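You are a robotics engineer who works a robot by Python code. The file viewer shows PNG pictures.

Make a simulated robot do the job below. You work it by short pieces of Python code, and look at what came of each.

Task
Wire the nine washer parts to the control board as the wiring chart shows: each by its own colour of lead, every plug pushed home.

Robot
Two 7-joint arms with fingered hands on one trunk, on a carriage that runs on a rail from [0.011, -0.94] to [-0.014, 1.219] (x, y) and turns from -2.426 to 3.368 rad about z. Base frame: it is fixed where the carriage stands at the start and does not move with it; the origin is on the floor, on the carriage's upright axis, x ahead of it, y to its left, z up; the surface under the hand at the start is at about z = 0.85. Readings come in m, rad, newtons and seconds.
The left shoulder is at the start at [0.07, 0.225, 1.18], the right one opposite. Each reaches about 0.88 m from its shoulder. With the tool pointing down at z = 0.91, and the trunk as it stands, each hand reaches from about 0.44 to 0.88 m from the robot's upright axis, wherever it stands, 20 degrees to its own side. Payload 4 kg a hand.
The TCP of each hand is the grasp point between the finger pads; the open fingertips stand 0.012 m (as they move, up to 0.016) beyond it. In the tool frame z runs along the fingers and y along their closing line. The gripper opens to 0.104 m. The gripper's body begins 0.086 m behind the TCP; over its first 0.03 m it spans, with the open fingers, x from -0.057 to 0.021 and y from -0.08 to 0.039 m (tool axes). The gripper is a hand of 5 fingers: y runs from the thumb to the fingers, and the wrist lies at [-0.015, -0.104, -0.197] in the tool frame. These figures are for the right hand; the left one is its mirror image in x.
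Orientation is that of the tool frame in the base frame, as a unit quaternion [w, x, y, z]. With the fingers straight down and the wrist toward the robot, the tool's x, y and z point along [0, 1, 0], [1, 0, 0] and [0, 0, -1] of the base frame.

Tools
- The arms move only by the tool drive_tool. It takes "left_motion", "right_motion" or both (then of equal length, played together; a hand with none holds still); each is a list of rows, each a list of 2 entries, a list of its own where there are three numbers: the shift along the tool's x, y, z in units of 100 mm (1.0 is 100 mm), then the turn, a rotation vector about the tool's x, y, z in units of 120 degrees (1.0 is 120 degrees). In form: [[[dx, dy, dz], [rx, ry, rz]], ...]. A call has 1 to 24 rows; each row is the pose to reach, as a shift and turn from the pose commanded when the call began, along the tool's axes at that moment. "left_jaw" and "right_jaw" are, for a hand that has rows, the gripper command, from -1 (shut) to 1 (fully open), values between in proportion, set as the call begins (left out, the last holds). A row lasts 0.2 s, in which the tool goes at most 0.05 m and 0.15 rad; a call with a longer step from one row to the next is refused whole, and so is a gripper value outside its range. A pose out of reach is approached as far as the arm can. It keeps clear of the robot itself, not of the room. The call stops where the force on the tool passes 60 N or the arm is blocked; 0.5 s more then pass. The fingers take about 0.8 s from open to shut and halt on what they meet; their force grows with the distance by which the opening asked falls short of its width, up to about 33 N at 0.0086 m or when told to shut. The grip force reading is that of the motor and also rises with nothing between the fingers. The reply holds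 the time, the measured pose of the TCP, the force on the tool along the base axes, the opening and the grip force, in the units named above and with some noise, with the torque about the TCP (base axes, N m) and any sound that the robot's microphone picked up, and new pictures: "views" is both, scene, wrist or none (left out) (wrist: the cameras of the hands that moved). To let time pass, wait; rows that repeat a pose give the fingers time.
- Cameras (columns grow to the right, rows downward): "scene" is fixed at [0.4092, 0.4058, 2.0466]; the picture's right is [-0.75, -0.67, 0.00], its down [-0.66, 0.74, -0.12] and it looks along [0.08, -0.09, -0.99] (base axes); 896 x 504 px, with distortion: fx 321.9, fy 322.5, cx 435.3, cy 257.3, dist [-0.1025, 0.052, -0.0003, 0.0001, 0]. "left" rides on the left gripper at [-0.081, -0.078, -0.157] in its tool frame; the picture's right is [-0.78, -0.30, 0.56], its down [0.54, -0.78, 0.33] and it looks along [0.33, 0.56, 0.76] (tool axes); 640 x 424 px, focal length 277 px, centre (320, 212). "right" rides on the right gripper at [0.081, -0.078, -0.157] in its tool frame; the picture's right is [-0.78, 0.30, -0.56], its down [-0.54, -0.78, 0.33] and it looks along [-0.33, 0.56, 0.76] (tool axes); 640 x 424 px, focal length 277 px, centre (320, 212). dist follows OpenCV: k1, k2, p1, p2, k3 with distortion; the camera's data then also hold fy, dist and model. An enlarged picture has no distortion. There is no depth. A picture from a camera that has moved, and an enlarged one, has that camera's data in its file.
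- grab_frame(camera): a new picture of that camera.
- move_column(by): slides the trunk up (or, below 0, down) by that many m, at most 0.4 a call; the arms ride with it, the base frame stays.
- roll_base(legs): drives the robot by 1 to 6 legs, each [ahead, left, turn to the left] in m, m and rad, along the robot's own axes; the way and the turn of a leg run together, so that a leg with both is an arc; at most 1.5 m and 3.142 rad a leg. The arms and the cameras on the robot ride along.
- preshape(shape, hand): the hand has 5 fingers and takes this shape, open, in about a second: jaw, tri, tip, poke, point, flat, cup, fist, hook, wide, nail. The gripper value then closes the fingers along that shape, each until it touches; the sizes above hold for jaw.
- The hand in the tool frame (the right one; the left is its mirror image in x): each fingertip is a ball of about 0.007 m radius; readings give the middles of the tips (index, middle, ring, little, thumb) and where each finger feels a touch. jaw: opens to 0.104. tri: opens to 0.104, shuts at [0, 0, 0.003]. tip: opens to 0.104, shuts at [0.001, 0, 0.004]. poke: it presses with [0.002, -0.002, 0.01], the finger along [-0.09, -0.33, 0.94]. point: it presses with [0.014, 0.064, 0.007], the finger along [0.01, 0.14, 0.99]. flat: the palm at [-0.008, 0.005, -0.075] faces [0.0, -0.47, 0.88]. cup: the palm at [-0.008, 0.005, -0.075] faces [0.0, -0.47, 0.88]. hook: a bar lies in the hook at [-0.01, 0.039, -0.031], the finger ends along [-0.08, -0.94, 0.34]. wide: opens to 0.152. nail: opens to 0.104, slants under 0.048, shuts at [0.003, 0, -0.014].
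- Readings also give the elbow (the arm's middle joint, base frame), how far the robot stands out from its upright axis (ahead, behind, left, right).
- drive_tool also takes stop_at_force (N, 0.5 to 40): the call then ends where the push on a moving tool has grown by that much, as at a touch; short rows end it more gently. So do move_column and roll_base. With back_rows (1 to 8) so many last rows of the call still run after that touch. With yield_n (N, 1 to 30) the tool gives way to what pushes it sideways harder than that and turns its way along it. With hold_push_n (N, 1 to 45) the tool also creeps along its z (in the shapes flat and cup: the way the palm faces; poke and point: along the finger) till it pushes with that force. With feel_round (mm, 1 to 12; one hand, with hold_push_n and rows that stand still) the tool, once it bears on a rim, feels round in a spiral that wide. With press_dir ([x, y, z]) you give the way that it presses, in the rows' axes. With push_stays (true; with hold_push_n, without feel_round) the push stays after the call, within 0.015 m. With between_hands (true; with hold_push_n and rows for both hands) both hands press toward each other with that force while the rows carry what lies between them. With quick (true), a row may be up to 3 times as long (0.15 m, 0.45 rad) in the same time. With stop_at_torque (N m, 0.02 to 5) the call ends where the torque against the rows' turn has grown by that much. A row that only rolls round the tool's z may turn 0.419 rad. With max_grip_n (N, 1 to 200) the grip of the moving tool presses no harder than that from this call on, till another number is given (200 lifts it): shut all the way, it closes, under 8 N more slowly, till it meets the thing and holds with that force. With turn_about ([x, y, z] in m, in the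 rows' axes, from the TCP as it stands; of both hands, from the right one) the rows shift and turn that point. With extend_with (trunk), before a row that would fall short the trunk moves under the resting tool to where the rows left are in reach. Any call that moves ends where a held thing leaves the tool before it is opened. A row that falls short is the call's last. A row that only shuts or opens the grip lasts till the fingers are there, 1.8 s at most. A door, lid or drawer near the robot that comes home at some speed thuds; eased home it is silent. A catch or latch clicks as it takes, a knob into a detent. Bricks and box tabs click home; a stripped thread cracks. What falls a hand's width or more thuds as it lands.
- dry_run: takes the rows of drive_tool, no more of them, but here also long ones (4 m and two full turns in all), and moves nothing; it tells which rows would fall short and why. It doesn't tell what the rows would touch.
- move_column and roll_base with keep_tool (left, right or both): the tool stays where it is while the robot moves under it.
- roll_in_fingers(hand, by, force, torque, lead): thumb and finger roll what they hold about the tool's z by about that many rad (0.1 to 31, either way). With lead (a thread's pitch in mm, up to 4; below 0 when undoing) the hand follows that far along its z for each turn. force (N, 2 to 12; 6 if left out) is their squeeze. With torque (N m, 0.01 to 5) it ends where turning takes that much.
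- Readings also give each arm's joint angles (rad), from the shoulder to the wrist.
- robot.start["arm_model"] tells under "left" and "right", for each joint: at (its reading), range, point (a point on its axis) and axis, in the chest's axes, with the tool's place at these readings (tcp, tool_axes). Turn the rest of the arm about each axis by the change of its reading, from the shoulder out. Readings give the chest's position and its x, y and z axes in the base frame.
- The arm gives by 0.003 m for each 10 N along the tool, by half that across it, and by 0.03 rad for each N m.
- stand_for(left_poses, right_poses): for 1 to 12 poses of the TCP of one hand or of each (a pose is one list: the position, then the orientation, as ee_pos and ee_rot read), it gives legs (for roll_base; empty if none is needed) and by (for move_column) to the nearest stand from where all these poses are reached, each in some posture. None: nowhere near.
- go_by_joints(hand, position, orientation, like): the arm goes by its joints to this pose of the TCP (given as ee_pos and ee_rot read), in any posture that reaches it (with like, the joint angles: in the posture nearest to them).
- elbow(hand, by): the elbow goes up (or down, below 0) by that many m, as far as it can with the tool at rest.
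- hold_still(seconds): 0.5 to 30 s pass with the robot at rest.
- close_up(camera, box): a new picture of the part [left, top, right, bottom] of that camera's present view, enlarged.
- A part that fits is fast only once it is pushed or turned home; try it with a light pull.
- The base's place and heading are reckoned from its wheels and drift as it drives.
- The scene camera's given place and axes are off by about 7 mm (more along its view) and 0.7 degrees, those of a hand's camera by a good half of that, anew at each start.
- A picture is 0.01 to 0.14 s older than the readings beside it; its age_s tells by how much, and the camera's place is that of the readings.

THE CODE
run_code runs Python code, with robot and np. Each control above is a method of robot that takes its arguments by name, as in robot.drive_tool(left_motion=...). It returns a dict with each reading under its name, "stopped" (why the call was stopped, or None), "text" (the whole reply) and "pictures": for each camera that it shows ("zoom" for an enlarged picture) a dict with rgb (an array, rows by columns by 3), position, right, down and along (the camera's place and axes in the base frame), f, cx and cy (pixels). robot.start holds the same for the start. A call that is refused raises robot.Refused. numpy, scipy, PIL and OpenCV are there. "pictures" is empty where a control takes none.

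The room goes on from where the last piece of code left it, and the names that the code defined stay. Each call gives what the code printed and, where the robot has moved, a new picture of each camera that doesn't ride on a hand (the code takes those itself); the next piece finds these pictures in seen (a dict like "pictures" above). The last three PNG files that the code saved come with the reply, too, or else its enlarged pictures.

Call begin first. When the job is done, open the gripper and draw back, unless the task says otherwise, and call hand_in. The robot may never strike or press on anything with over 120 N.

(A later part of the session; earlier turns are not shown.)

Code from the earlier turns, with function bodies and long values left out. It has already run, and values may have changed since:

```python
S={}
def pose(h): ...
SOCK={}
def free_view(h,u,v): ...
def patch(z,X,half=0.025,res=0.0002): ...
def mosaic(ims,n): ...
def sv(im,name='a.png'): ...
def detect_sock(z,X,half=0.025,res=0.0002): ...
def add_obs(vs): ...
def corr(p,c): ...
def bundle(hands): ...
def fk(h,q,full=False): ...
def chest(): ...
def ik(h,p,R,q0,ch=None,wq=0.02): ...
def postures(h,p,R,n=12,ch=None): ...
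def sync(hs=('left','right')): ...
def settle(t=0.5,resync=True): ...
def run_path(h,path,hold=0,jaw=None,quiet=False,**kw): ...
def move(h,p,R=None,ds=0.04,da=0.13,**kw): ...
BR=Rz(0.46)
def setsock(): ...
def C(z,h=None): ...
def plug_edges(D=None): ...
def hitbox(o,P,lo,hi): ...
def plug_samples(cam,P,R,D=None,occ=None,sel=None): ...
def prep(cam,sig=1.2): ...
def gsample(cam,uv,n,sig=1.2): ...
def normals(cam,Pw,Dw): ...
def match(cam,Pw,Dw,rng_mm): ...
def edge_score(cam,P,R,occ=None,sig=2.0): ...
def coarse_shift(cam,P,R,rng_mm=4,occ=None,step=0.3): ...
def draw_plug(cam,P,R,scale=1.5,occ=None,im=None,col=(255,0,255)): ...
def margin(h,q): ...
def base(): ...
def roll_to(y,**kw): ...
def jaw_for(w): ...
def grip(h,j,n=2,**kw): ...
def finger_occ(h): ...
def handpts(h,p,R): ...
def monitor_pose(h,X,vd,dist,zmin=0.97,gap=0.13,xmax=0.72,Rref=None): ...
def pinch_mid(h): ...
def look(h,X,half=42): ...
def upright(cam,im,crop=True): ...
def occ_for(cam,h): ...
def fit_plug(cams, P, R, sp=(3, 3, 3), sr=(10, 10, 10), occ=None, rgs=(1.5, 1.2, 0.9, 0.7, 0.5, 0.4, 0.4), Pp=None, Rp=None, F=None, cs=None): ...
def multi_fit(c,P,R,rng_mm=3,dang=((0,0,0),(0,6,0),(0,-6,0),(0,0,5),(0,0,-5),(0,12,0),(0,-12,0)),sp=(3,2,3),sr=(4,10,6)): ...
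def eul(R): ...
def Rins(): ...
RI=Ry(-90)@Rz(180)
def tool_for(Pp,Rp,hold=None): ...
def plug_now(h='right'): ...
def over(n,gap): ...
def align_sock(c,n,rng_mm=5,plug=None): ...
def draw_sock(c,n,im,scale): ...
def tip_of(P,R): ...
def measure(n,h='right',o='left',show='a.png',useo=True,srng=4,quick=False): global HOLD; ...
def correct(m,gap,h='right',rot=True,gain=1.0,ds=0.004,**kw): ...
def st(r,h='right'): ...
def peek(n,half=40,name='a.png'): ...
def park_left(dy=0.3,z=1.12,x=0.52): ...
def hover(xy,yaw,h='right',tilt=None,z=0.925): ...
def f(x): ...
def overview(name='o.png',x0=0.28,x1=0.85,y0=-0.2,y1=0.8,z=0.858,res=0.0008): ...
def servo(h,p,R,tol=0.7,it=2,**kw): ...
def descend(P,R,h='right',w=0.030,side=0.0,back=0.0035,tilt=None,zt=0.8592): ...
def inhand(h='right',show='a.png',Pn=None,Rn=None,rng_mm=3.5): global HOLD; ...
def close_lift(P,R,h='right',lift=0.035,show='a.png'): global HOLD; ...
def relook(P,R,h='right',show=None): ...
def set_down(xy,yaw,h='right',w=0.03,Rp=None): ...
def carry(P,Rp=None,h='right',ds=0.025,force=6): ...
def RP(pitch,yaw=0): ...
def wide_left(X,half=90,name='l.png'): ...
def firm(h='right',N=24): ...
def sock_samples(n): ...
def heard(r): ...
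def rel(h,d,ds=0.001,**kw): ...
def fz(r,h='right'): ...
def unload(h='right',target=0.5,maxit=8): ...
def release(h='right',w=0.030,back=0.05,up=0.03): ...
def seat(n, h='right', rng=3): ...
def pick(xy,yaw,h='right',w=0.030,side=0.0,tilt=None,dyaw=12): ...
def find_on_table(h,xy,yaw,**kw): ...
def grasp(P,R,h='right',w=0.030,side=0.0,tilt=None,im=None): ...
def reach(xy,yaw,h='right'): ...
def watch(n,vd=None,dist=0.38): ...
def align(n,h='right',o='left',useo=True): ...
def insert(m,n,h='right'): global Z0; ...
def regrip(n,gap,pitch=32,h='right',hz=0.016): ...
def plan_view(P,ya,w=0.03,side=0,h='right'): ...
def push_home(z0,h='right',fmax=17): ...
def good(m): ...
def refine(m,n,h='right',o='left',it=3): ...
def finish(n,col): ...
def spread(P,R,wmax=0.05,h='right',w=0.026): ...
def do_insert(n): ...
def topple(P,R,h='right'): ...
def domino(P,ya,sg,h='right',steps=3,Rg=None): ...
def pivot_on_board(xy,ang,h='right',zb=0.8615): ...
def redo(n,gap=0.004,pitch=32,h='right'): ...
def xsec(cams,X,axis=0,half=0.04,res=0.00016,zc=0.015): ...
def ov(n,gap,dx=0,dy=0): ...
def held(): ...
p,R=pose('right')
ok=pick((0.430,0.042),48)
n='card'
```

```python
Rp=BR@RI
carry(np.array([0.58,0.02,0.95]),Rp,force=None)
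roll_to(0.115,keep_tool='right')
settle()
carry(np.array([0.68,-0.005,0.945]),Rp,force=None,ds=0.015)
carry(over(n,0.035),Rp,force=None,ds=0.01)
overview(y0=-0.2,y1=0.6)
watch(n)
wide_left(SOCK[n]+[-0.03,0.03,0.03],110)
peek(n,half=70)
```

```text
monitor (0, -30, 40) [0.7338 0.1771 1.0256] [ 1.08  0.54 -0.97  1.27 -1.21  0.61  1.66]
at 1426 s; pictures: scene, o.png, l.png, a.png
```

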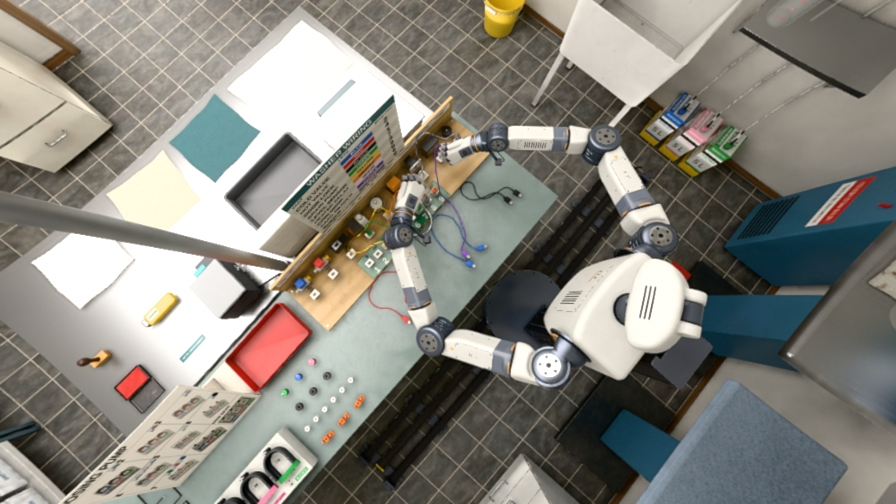

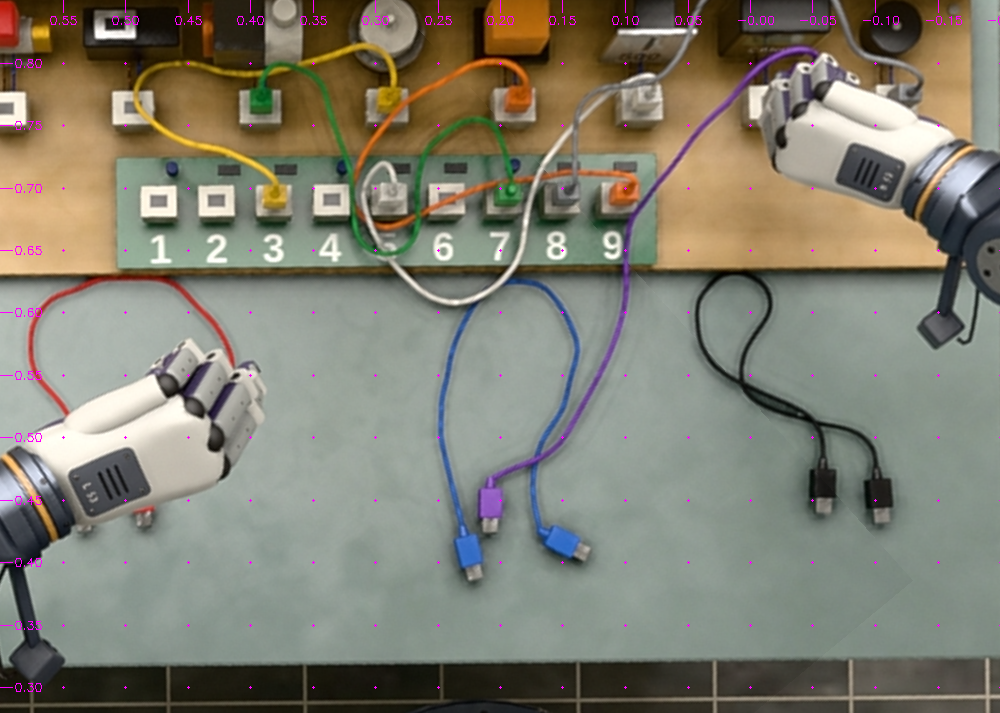

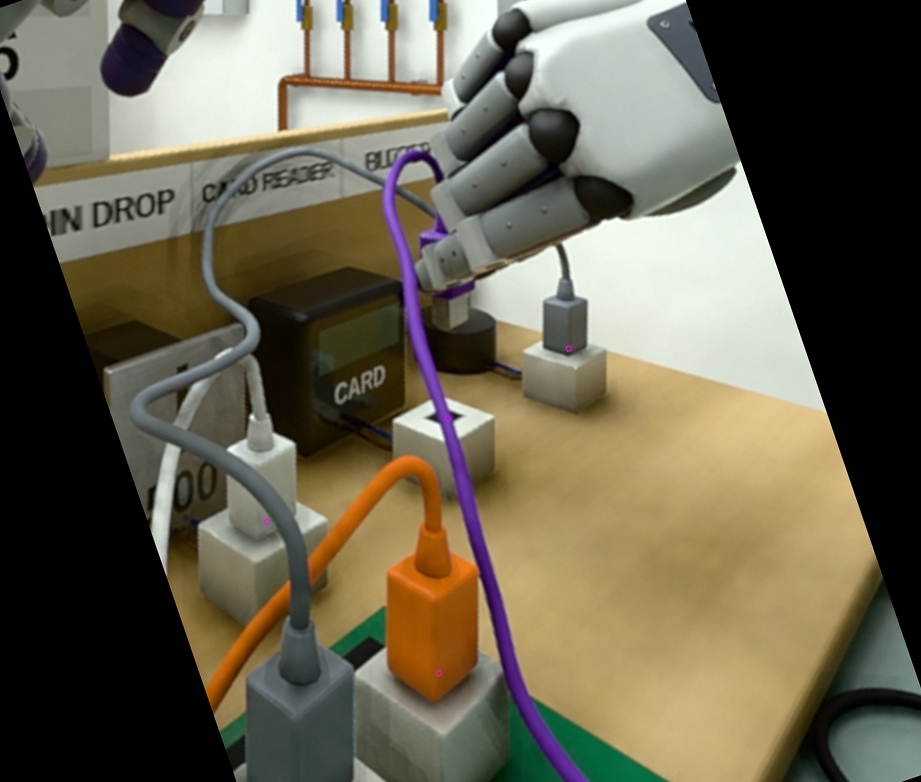

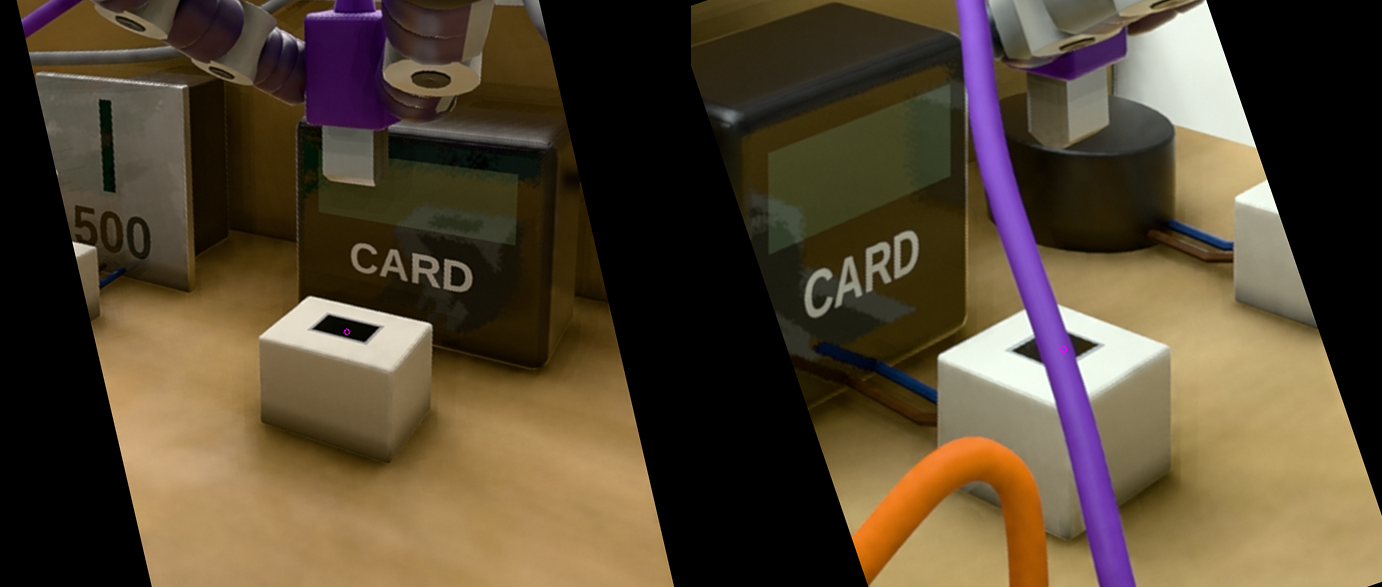

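```python
m=align(n); m=refine(m,n); print(good(m))
```

```text
in hand: ball in plug frame mm [0.1 1.6 3.6] axis in tool [ 0.79  -0.044  0.611] wide [-0.025 -0.999 -0.04 ] {'n': 84, 'of': 90, 'rms': 0.109, 'sc': 53.3} w 0.0137 11.0
card tip off mm [-3.58 -1.15 11.61] ang [-0.5  2.2 -1.2] {'n': 116, 'of': 149, 'rms': 0.086, 'sc': 83.9, 't': np.float64(-0.5)} sock [([-0.4, 0.1, -1.1], 0.23), ([1.0, 1.1, 0.2], 0.15)]
card tip off mm [-1.92 -1.27  4.79] ang [-2.2  0.3  1.4] {'n': 117, 'of': 128, 'rms': 0.086, 'sc': 79.4, 't': np.float64(-1.5)} sock [([0.1, -0.2, -0.4], 0.22), ([1.2, 1.4, 0.5], 0.12)]
card tip off mm [ 0.37 -0.43  4.02] ang [-0.5 -0.1  0.1] {'n': 122, 'of': 139, 'rms': 0.085, 'sc': 82.8, 't': np.float64(1.5)} sock [([0.2, -0.3, -0.2], 0.22), ([1.4, 1.6, 0.3], 0.12)]
True
at 1431 s; pictures: scene, b.png, a.png
```

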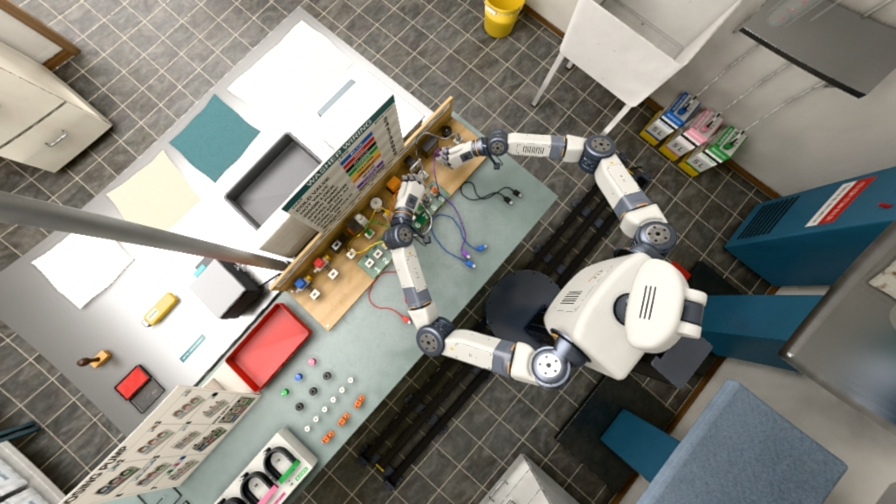

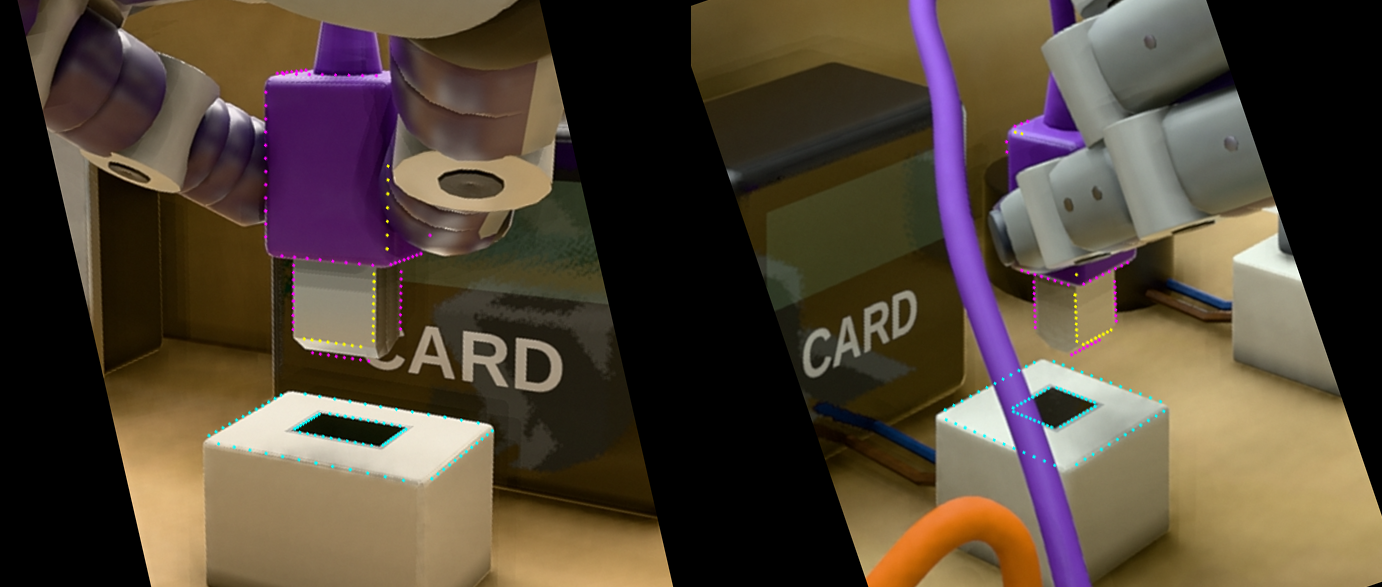

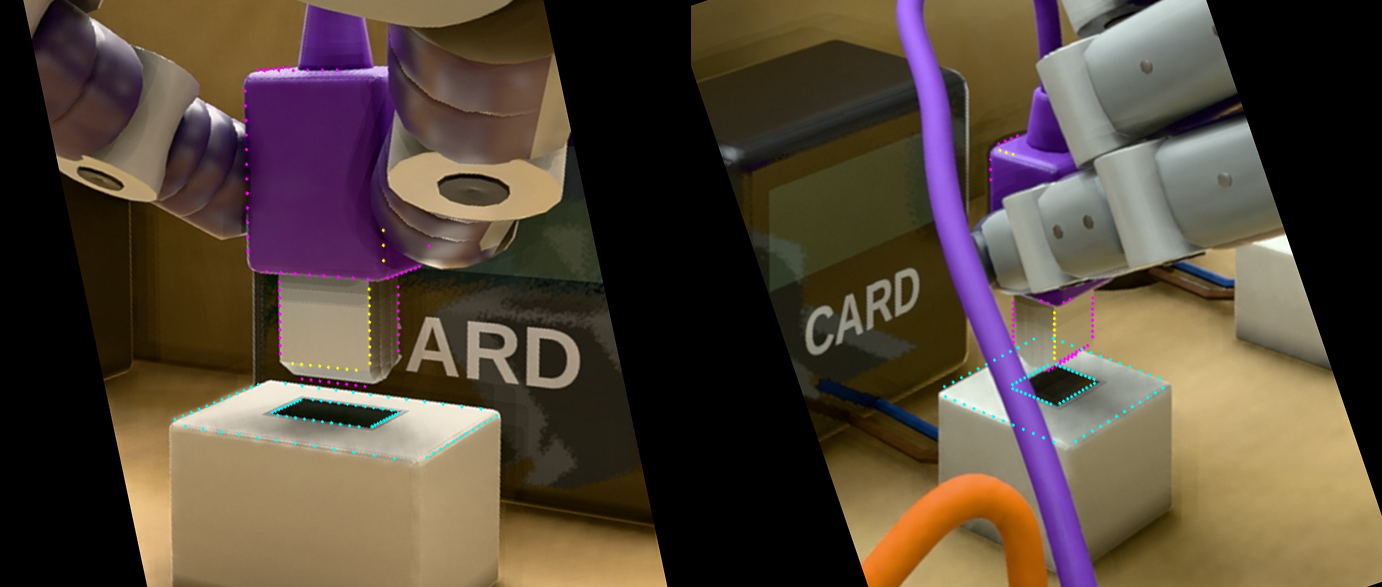

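```python
res=insert(m,n); print(res); peek(n,name='c.png')
```

```text
pos [0.7562, -0.0057, 0.9028] F [-0.8, -0.4, 0.3] None M [-0.03, 0.04, 0.03] w 0.0111 24.1 []
entered 8.5
  push depth 11.1 F [-1.18 -0.62  8.  ] thumb dx -0.8 [] 
  push depth 15.5 F [-0.83 -0.44  7.75] thumb dx -0.2 ['heard: snap'] 
  push depth 15.7 F [ 0.31  0.51 10.87] thumb dx -1.4 [] 
  push depth 18.0 F [-1.08 -0.93 16.61] thumb dx -0.9 [] 
(True, np.float64(18.000000000000014))
at 1443 s; pictures: scene, c.png
```

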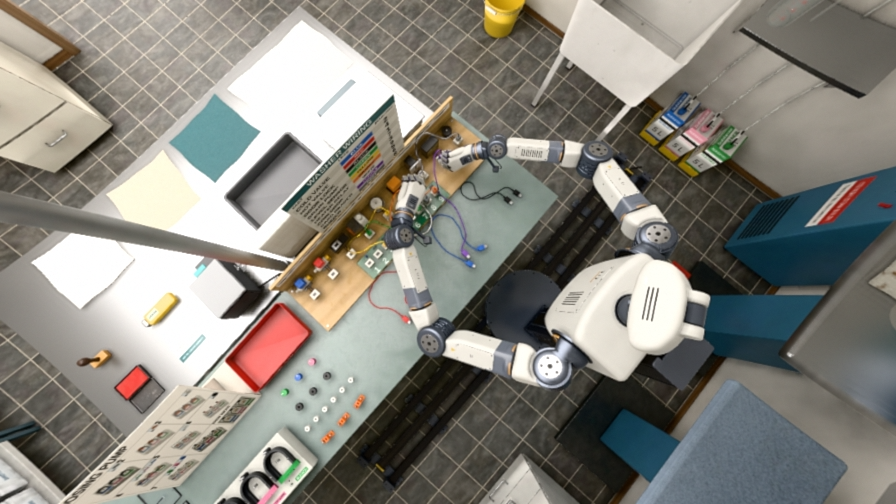

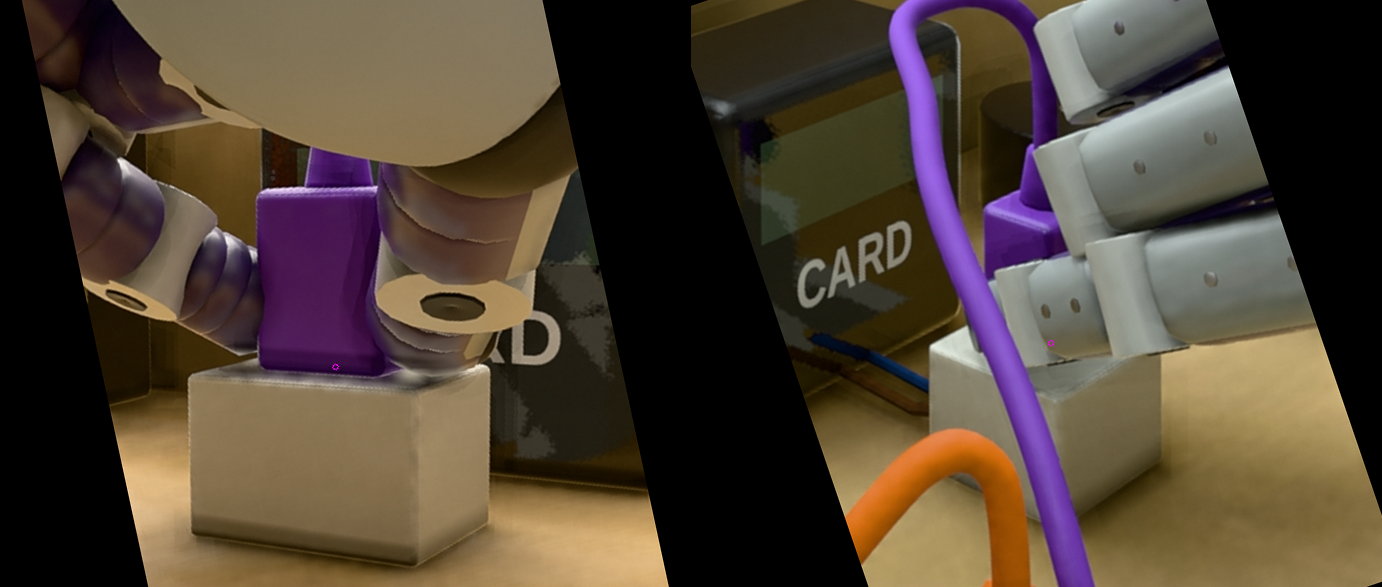

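```python
finish('card','purple')
p,R=pose('right')
move('right',np.array([0.56,0.0,1.04]),R)
park_left()
roll_to(0.365)
n='p6'
pt,Rt=tool_for(ov(n,0.06,-0.05,0),BR@RI)
move('right',pt,Rt)
watch(n)
peek(n,half=70,name='b.png')
cams=[look('right',SOCK[n]+[0,0,0.005],70),look('left',SOCK[n]+[0,0,0.005],70)]
sv(mosaic([xsec(cams,SOCK[n]+[dx,0,0]) for dx in (-0.015,0,0.015)]+[xsec(cams,SOCK[n]+[0,dy,0],axis=1) for dy in (0.015,0,-0.02)],3),'c.png')
```

```text
unload 0.8958 8.96 []
  unload 0.8969 3.86 []
  unload 0.8972 3.03 []
  unload 0.8972 2.05 []
card seat: plug offset mm [ 0.1 -0.   0.1] {'n': 55, 'of': 65, 'rms': 0.112, 'sc': 39.2} 0.17
card seat: plug offset mm [-0.1 -0.1  0.6] {'n': 65, 'of': 77, 'rms': 0.101, 'sc': 40.0} 0.15
monitor (0, -30, 40) [0.7138 0.4621 1.0316] [ 1.05  0.64 -0.95  1.34 -1.16  0.63  1.63]
at 1467 s; pictures: scene, a.png, b.png, c.png
```

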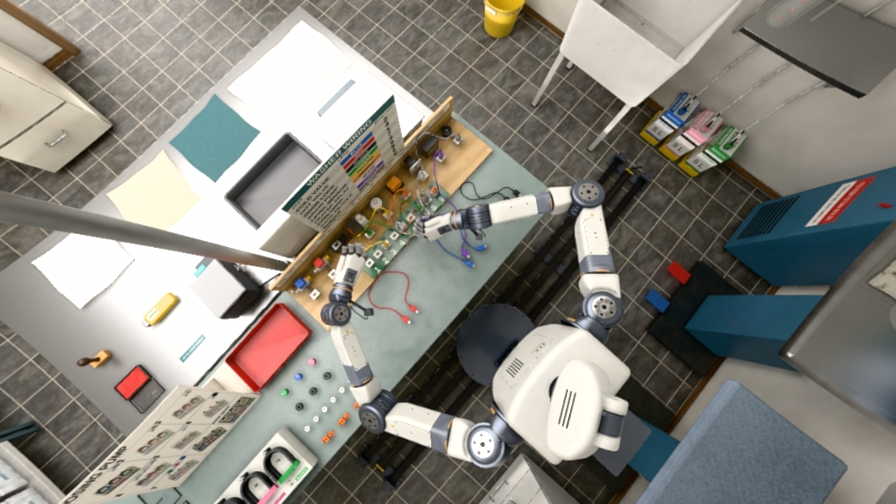

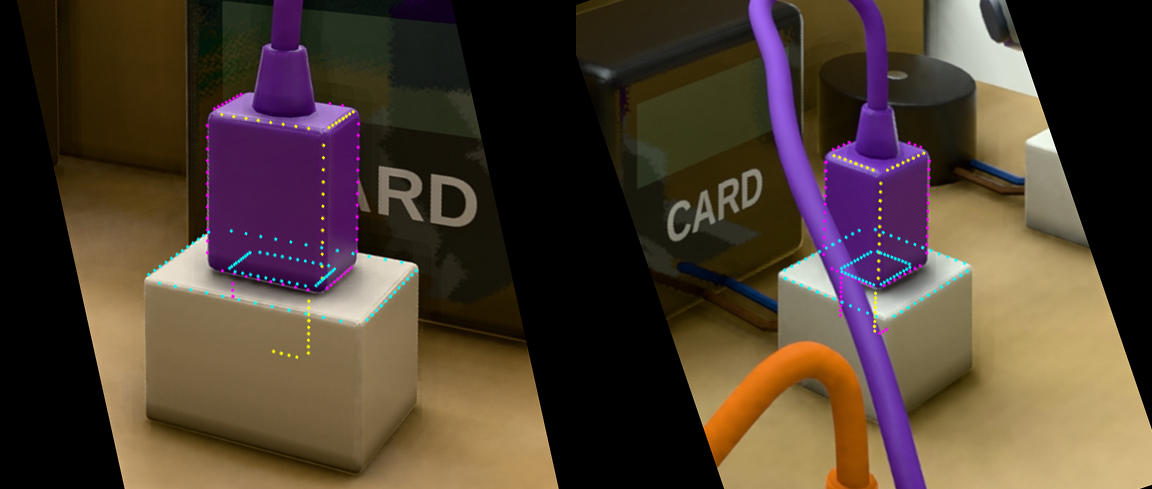

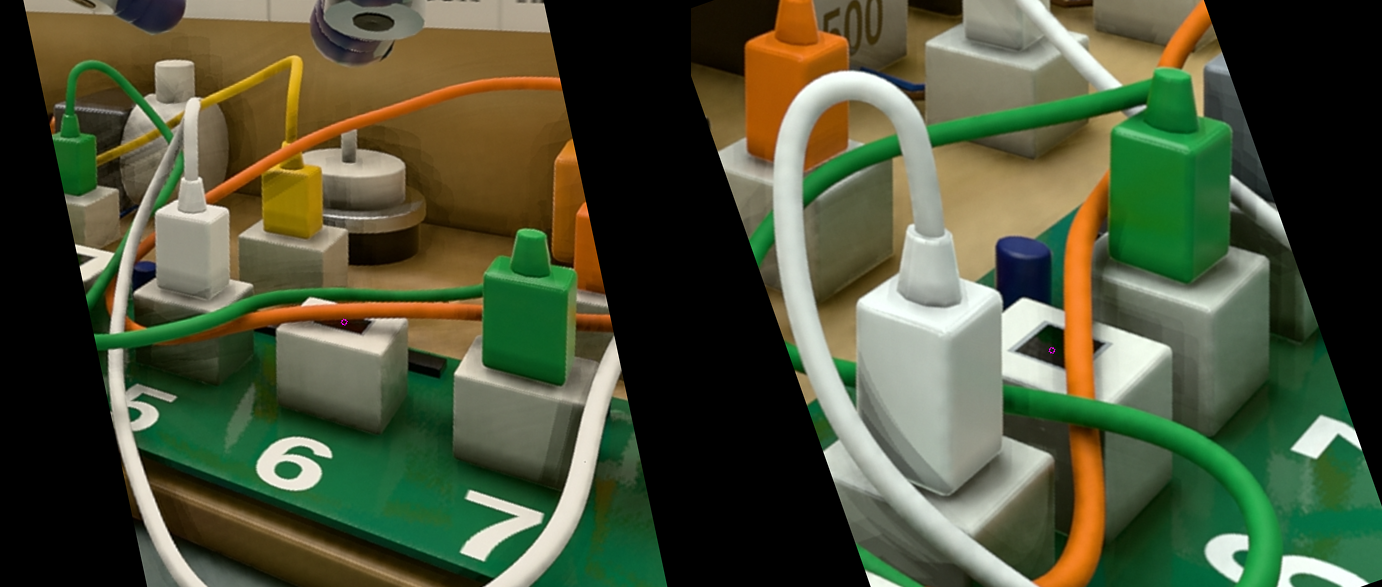

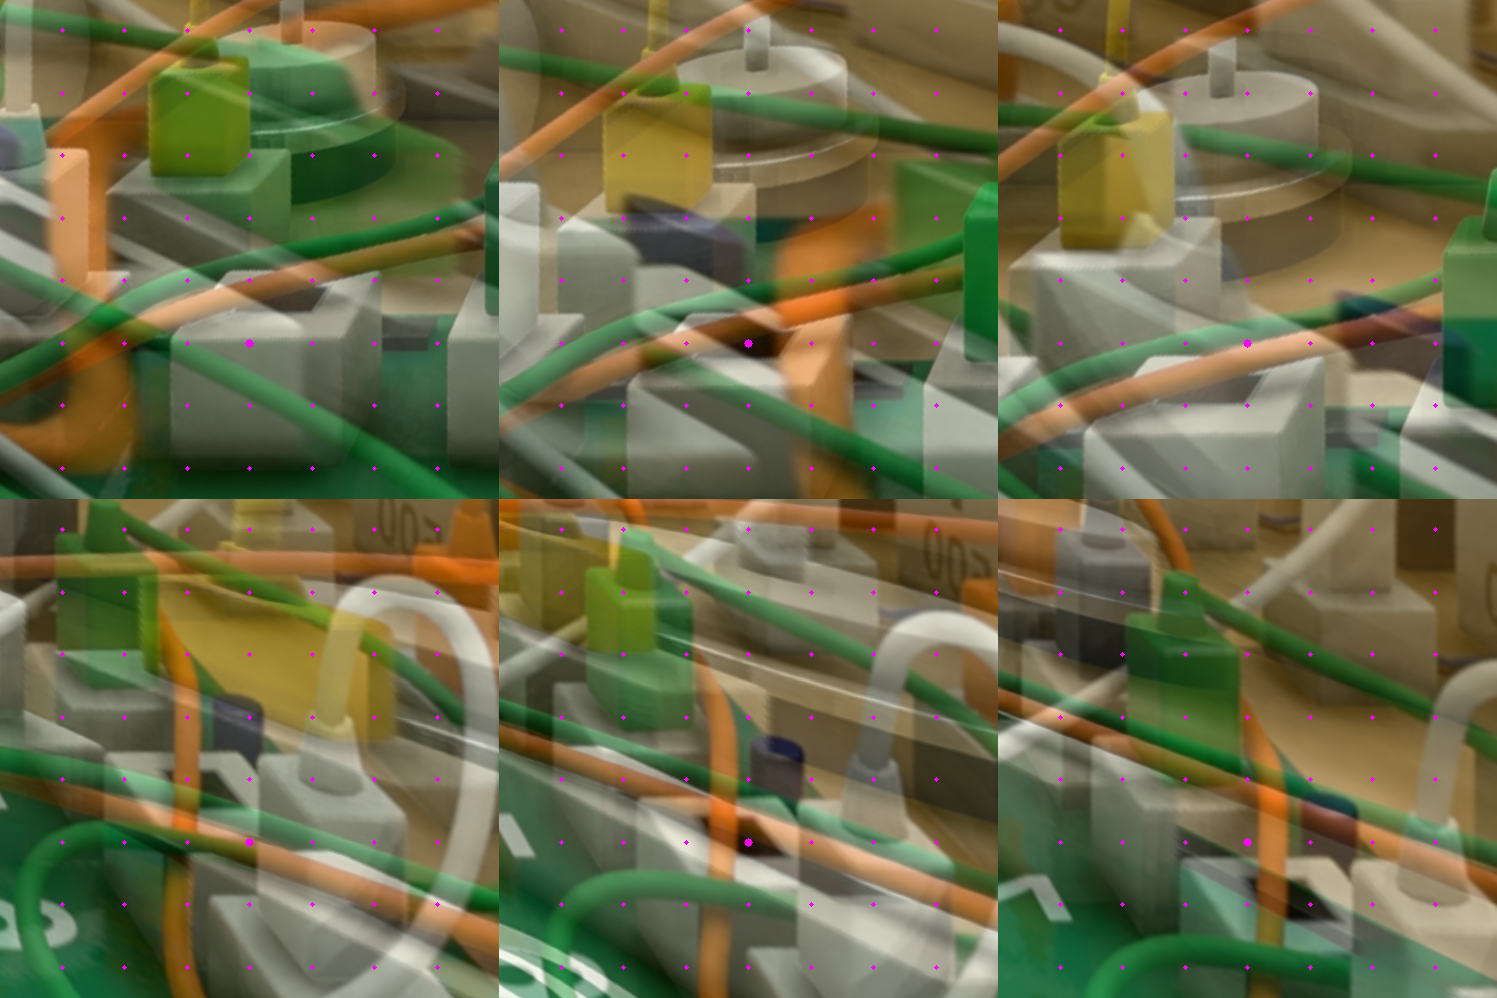

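```python
park_left()
p,R=pose('right'); move('right',np.array([0.52,0.2,1.05]),R)
roll_to(0.33)
ok=pick((0.446,0.208),0,w=0.026)
print(ok,held())
```

```text
plug [0.4447 0.2065 0.8563] yaw -3.3 [176.7   0.3   0.5] {'n': 102, 'of': 106, 'rms': 0.068, 'sc': 71.2} 0.126
ball mid - plug (along back, side, up) mm [ 3.3 -0.1  2.6] ballz 0.8589 True touch [4] [0.0, -0.6, 0.5]
relook: ball in plug frame [-4.9 -0.1  2. ] moved [-1.6 -0.1  0.6] {'n': 99, 'of': 109, 'rms': 0.077, 'sc': 66.9}
relook: ball in plug frame [-2.5  0.7  3.1] moved [ 1.6 -0.1  0.4] {'n': 98, 'of': 109, 'rms': 0.08, 'sc': 64.8}
in hand: ball in plug frame mm [-0.3  0.5  3. ] axis in tool [ 0.772 -0.012  0.635] wide [ 0.001 -1.    -0.021] {'n': 71, 'of': 89, 'rms': 0.088, 'sc': 56.6} w 0.0151 10.6
True (True, 0.0286)
at 1492 s; pictures: scene, b.png
```

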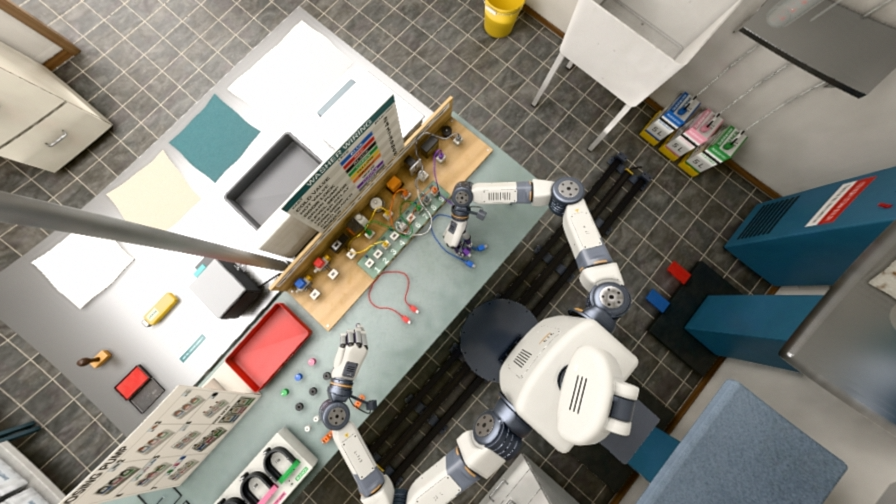

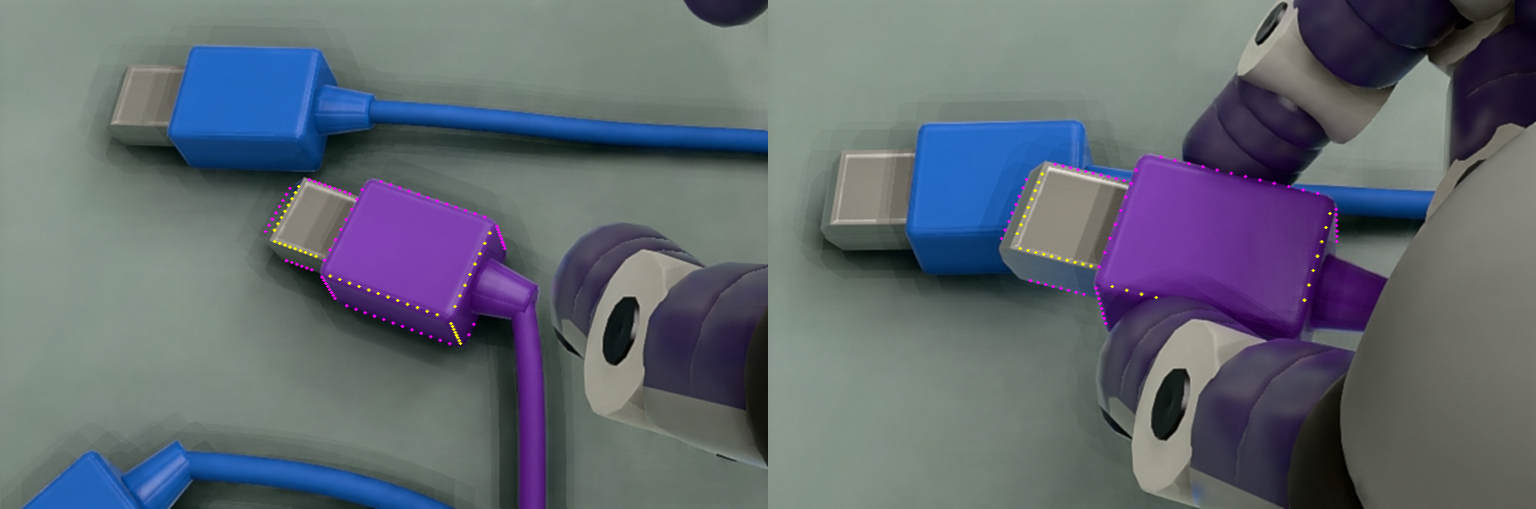

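```python
n='p6'
carry(np.array([0.48,0.19,0.98]),RP(25))
carry(np.array([0.60,0.19,1.10]),RP(90))
roll_to(0.365,keep_tool='right'); settle()
carry(np.array([0.70,0.22,1.15]),Rp,force=None)
watch(n)
wide_left(SOCK[n]+[0.02,-0.08,0.08],130,name='b.png')
carry(np.array([0.73,0.24,1.10]),Rp,force=None)
carry(np.array([0.73,0.245,1.02]),Rp,force=None)
carry(ov(n,0.06,0,0),Rp,force=None)
wide_left(SOCK[n]+[0.02,-0.05,0.04],110)
overview(y0=-0.2,y1=0.6)
```

```text
monitor (0, -30, 40) [0.7138 0.4621 1.0316] [ 1.04  0.62 -0.93  1.34 -1.19  0.63  1.65]
at 1516 s; pictures: scene, b.png, l.png, o.png
```

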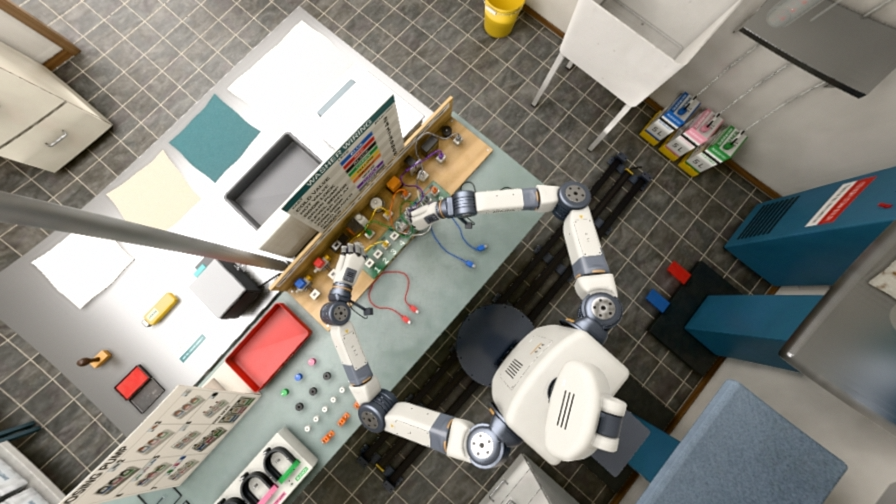

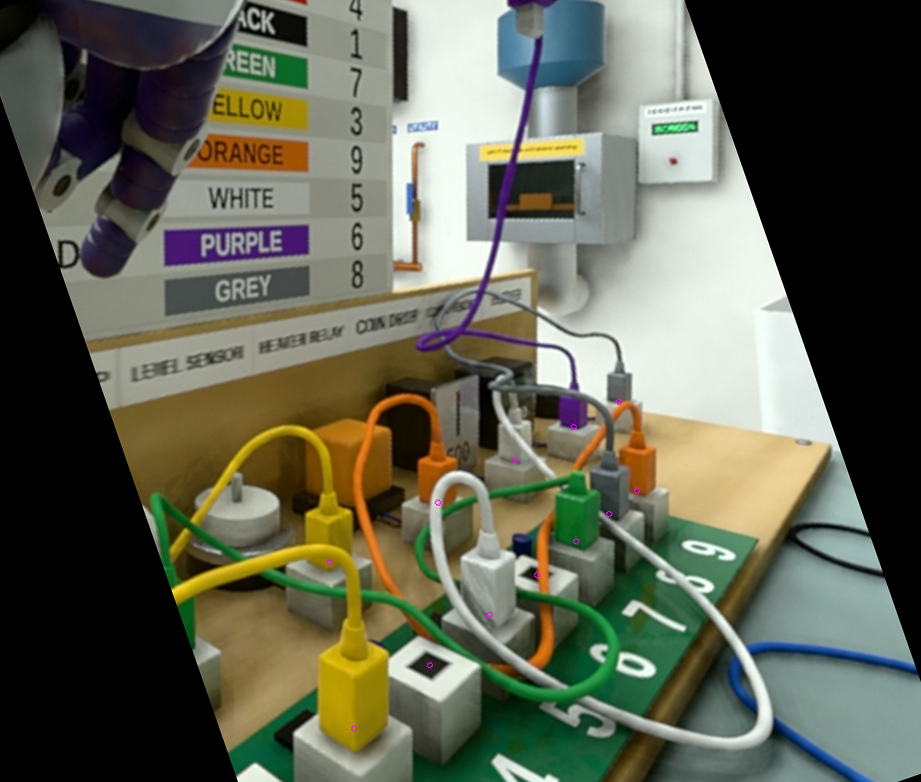

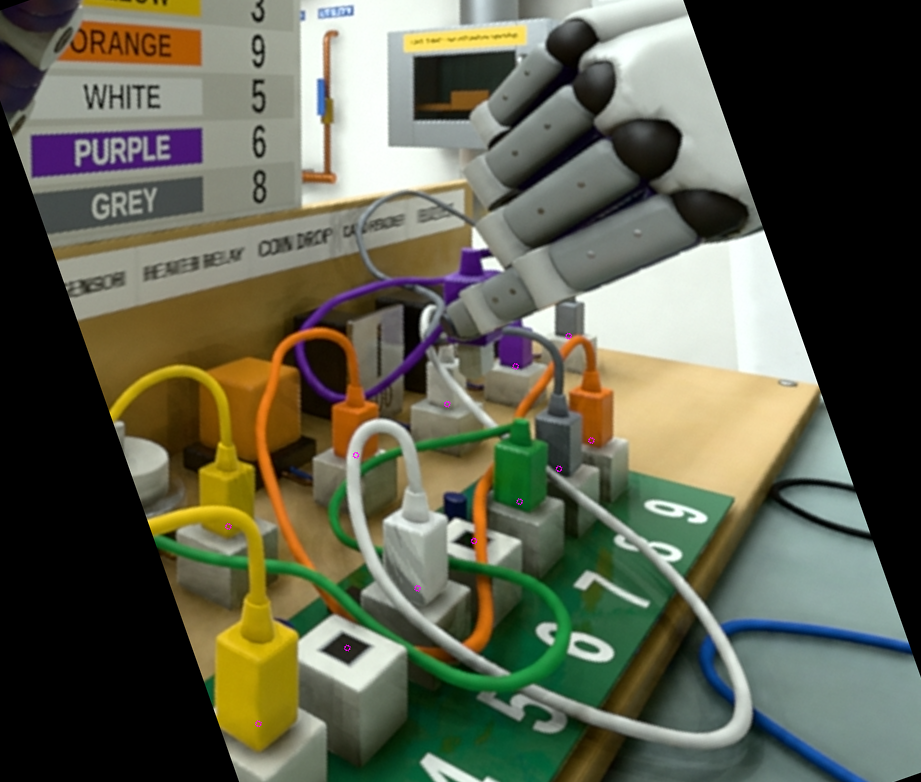

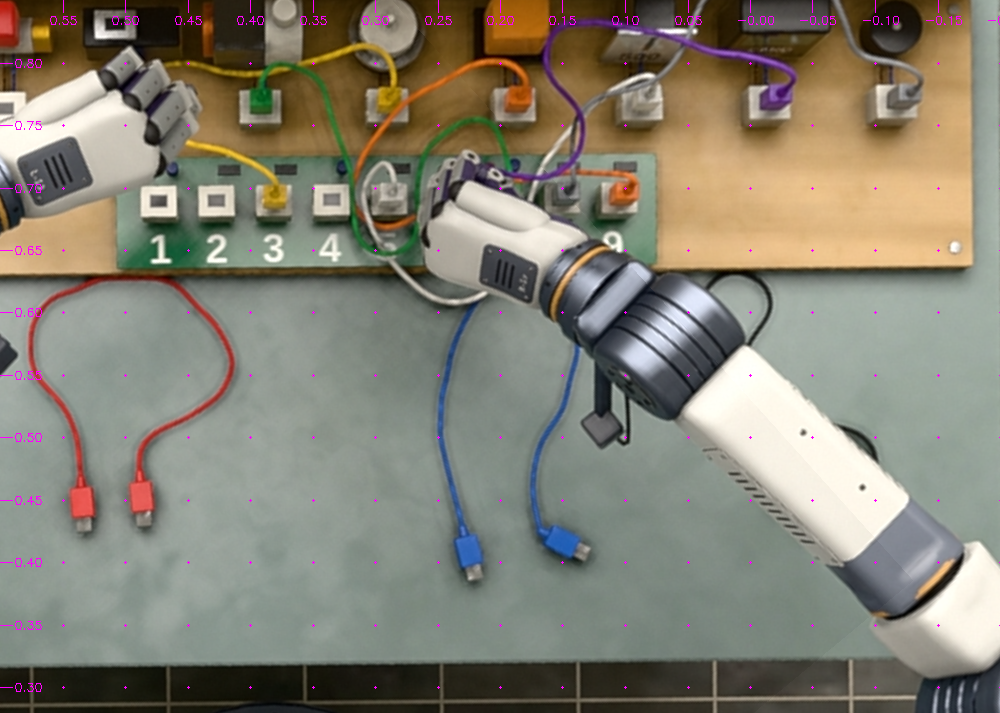

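```python
carry(ov(n,0.03,0,0),Rp,force=None)
m=align(n)
correct(m,0.011)
m=measure(n)
print(m['e'],m['ea'],good(m))
```

```text
in hand: ball in plug frame mm [-1.  -1.   1.6] axis in tool [ 0.807 -0.045  0.589] wide [-0.041 -0.999 -0.02 ] {'n': 71, 'of': 87, 'rms': 0.075, 'sc': 55.0} w 0.0126 10.8
p6 tip off mm [ 1.91 -1.72 12.02] ang [-0.1 -1.   0.7] {'n': 117, 'of': 143, 'rms': 0.087, 'sc': 88.4, 't': np.float64(0.5)} sock [([-0.2, 0.0, -0.9], 0.12), ([0.4, 0.5, -0.2], 0.13)]
p6 tip off mm [0.43 1.01 4.31] ang [-0.   0.3 -0.8] {'n': 121, 'of': 141, 'rms': 0.084, 'sc': 90.4, 't': np.float64(1.0)} sock [([0.2, -0.4, -0.3], 0.1), ([0.4, 0.4, -0.1], 0.11)]
p6 tip off mm [ 0.23 -0.5  11.53] ang [-0.2 -0.3  0.6] {'n': 117, 'of': 146, 'rms': 0.085, 'sc': 87.5, 't': np.float64(-1.5)} sock [([-0.1, -0.1, -0.7], 0.12), ([0.4, 0.4, -0.1], 0.13)]
[ 0.2327 -0.5029 11.5297] [-0.1921 -0.2541  0.6275] False
at 1521 s; pictures: scene, b.png, a.png
```

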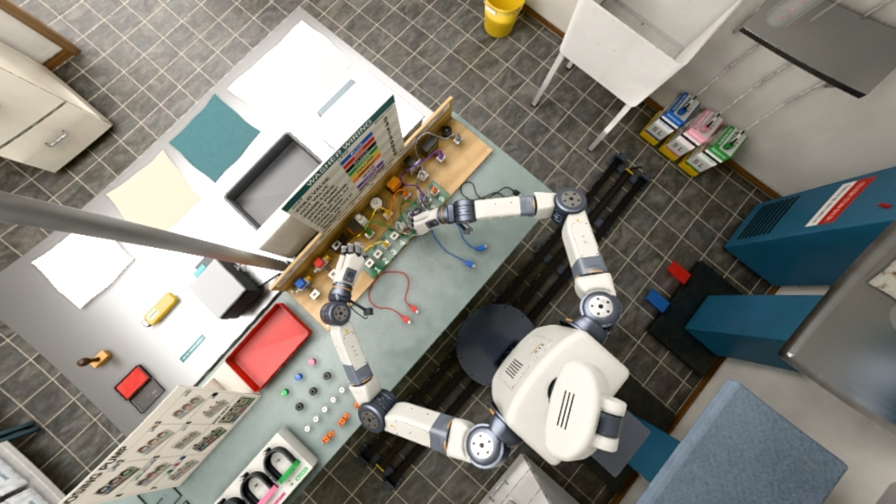

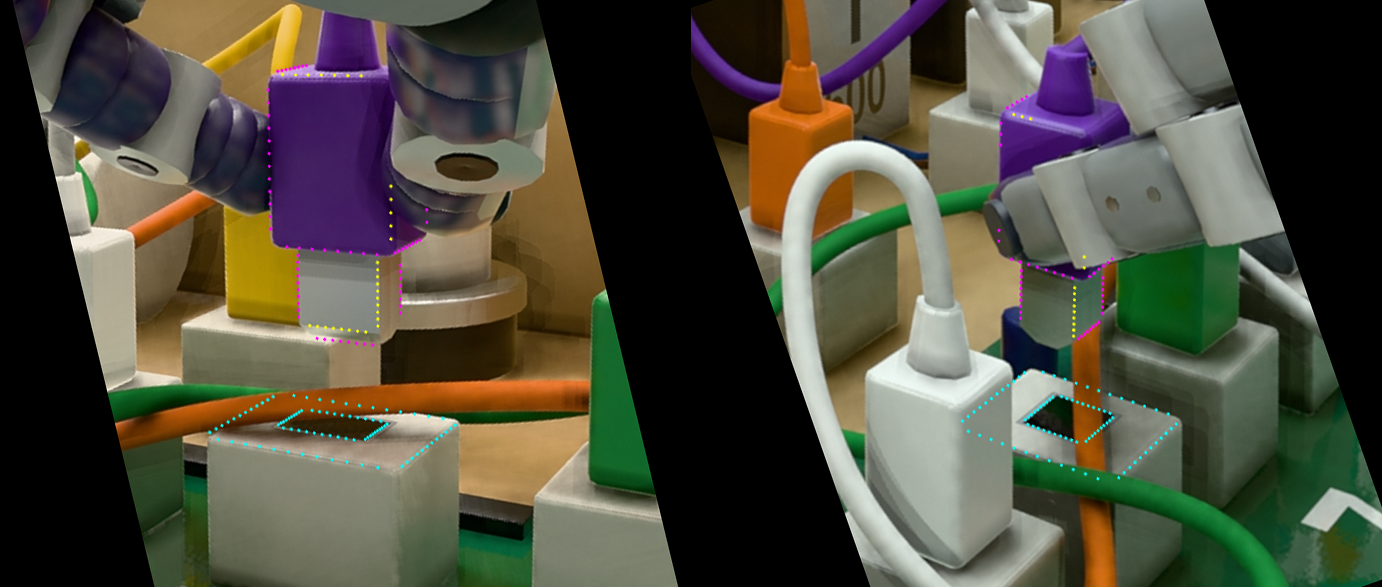

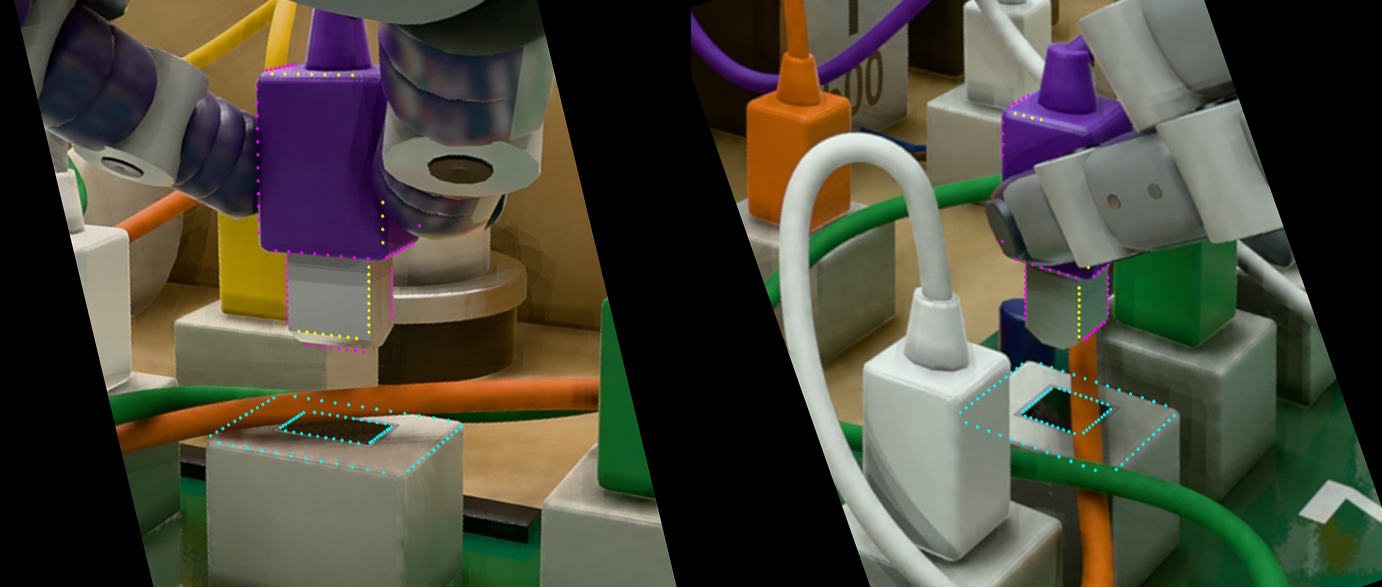

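```python
def mkref(m):
    global PREF,RREF
    p,R=pose('right'); PREF=p-np.array(m['e'])/1000; RREF=R
def at(x,y,z,ds=0.004,f=3):
    r=move('right',PREF+np.array([x,y,z])/1000,RREF,ds=ds,stop_at_force=f)
    print('at',np.round((pose('right')[0]-PREF)*1000,1),S['right_wrist_force'],S['stopped'])
    return S['stopped'] is None
mkref(m)
ok=at(-17,0,11.5) and at(-17,0,1.2,0.002) and at(20,1,1.2,0.003)
peek(n,half=60,name='a.png')
if ok:
    ok=at(21,1,-12,0.002)
    peek(n,half=60,name='b.png')
```

```text
at [-15.3  -0.6  11.2] [-0.9, 0.6, 0.2] None
at [-17.2  -2.   -1. ] [0.3, -1.2, 0.2] None
at [21.8 -3.4  1. ] [-0.2, 0.0, -0.6] None
at [ 21.5  -1.  -12.6] [0.4, 0.0, 0.1] None
at 1528 s; pictures: scene, a.png, b.png
```

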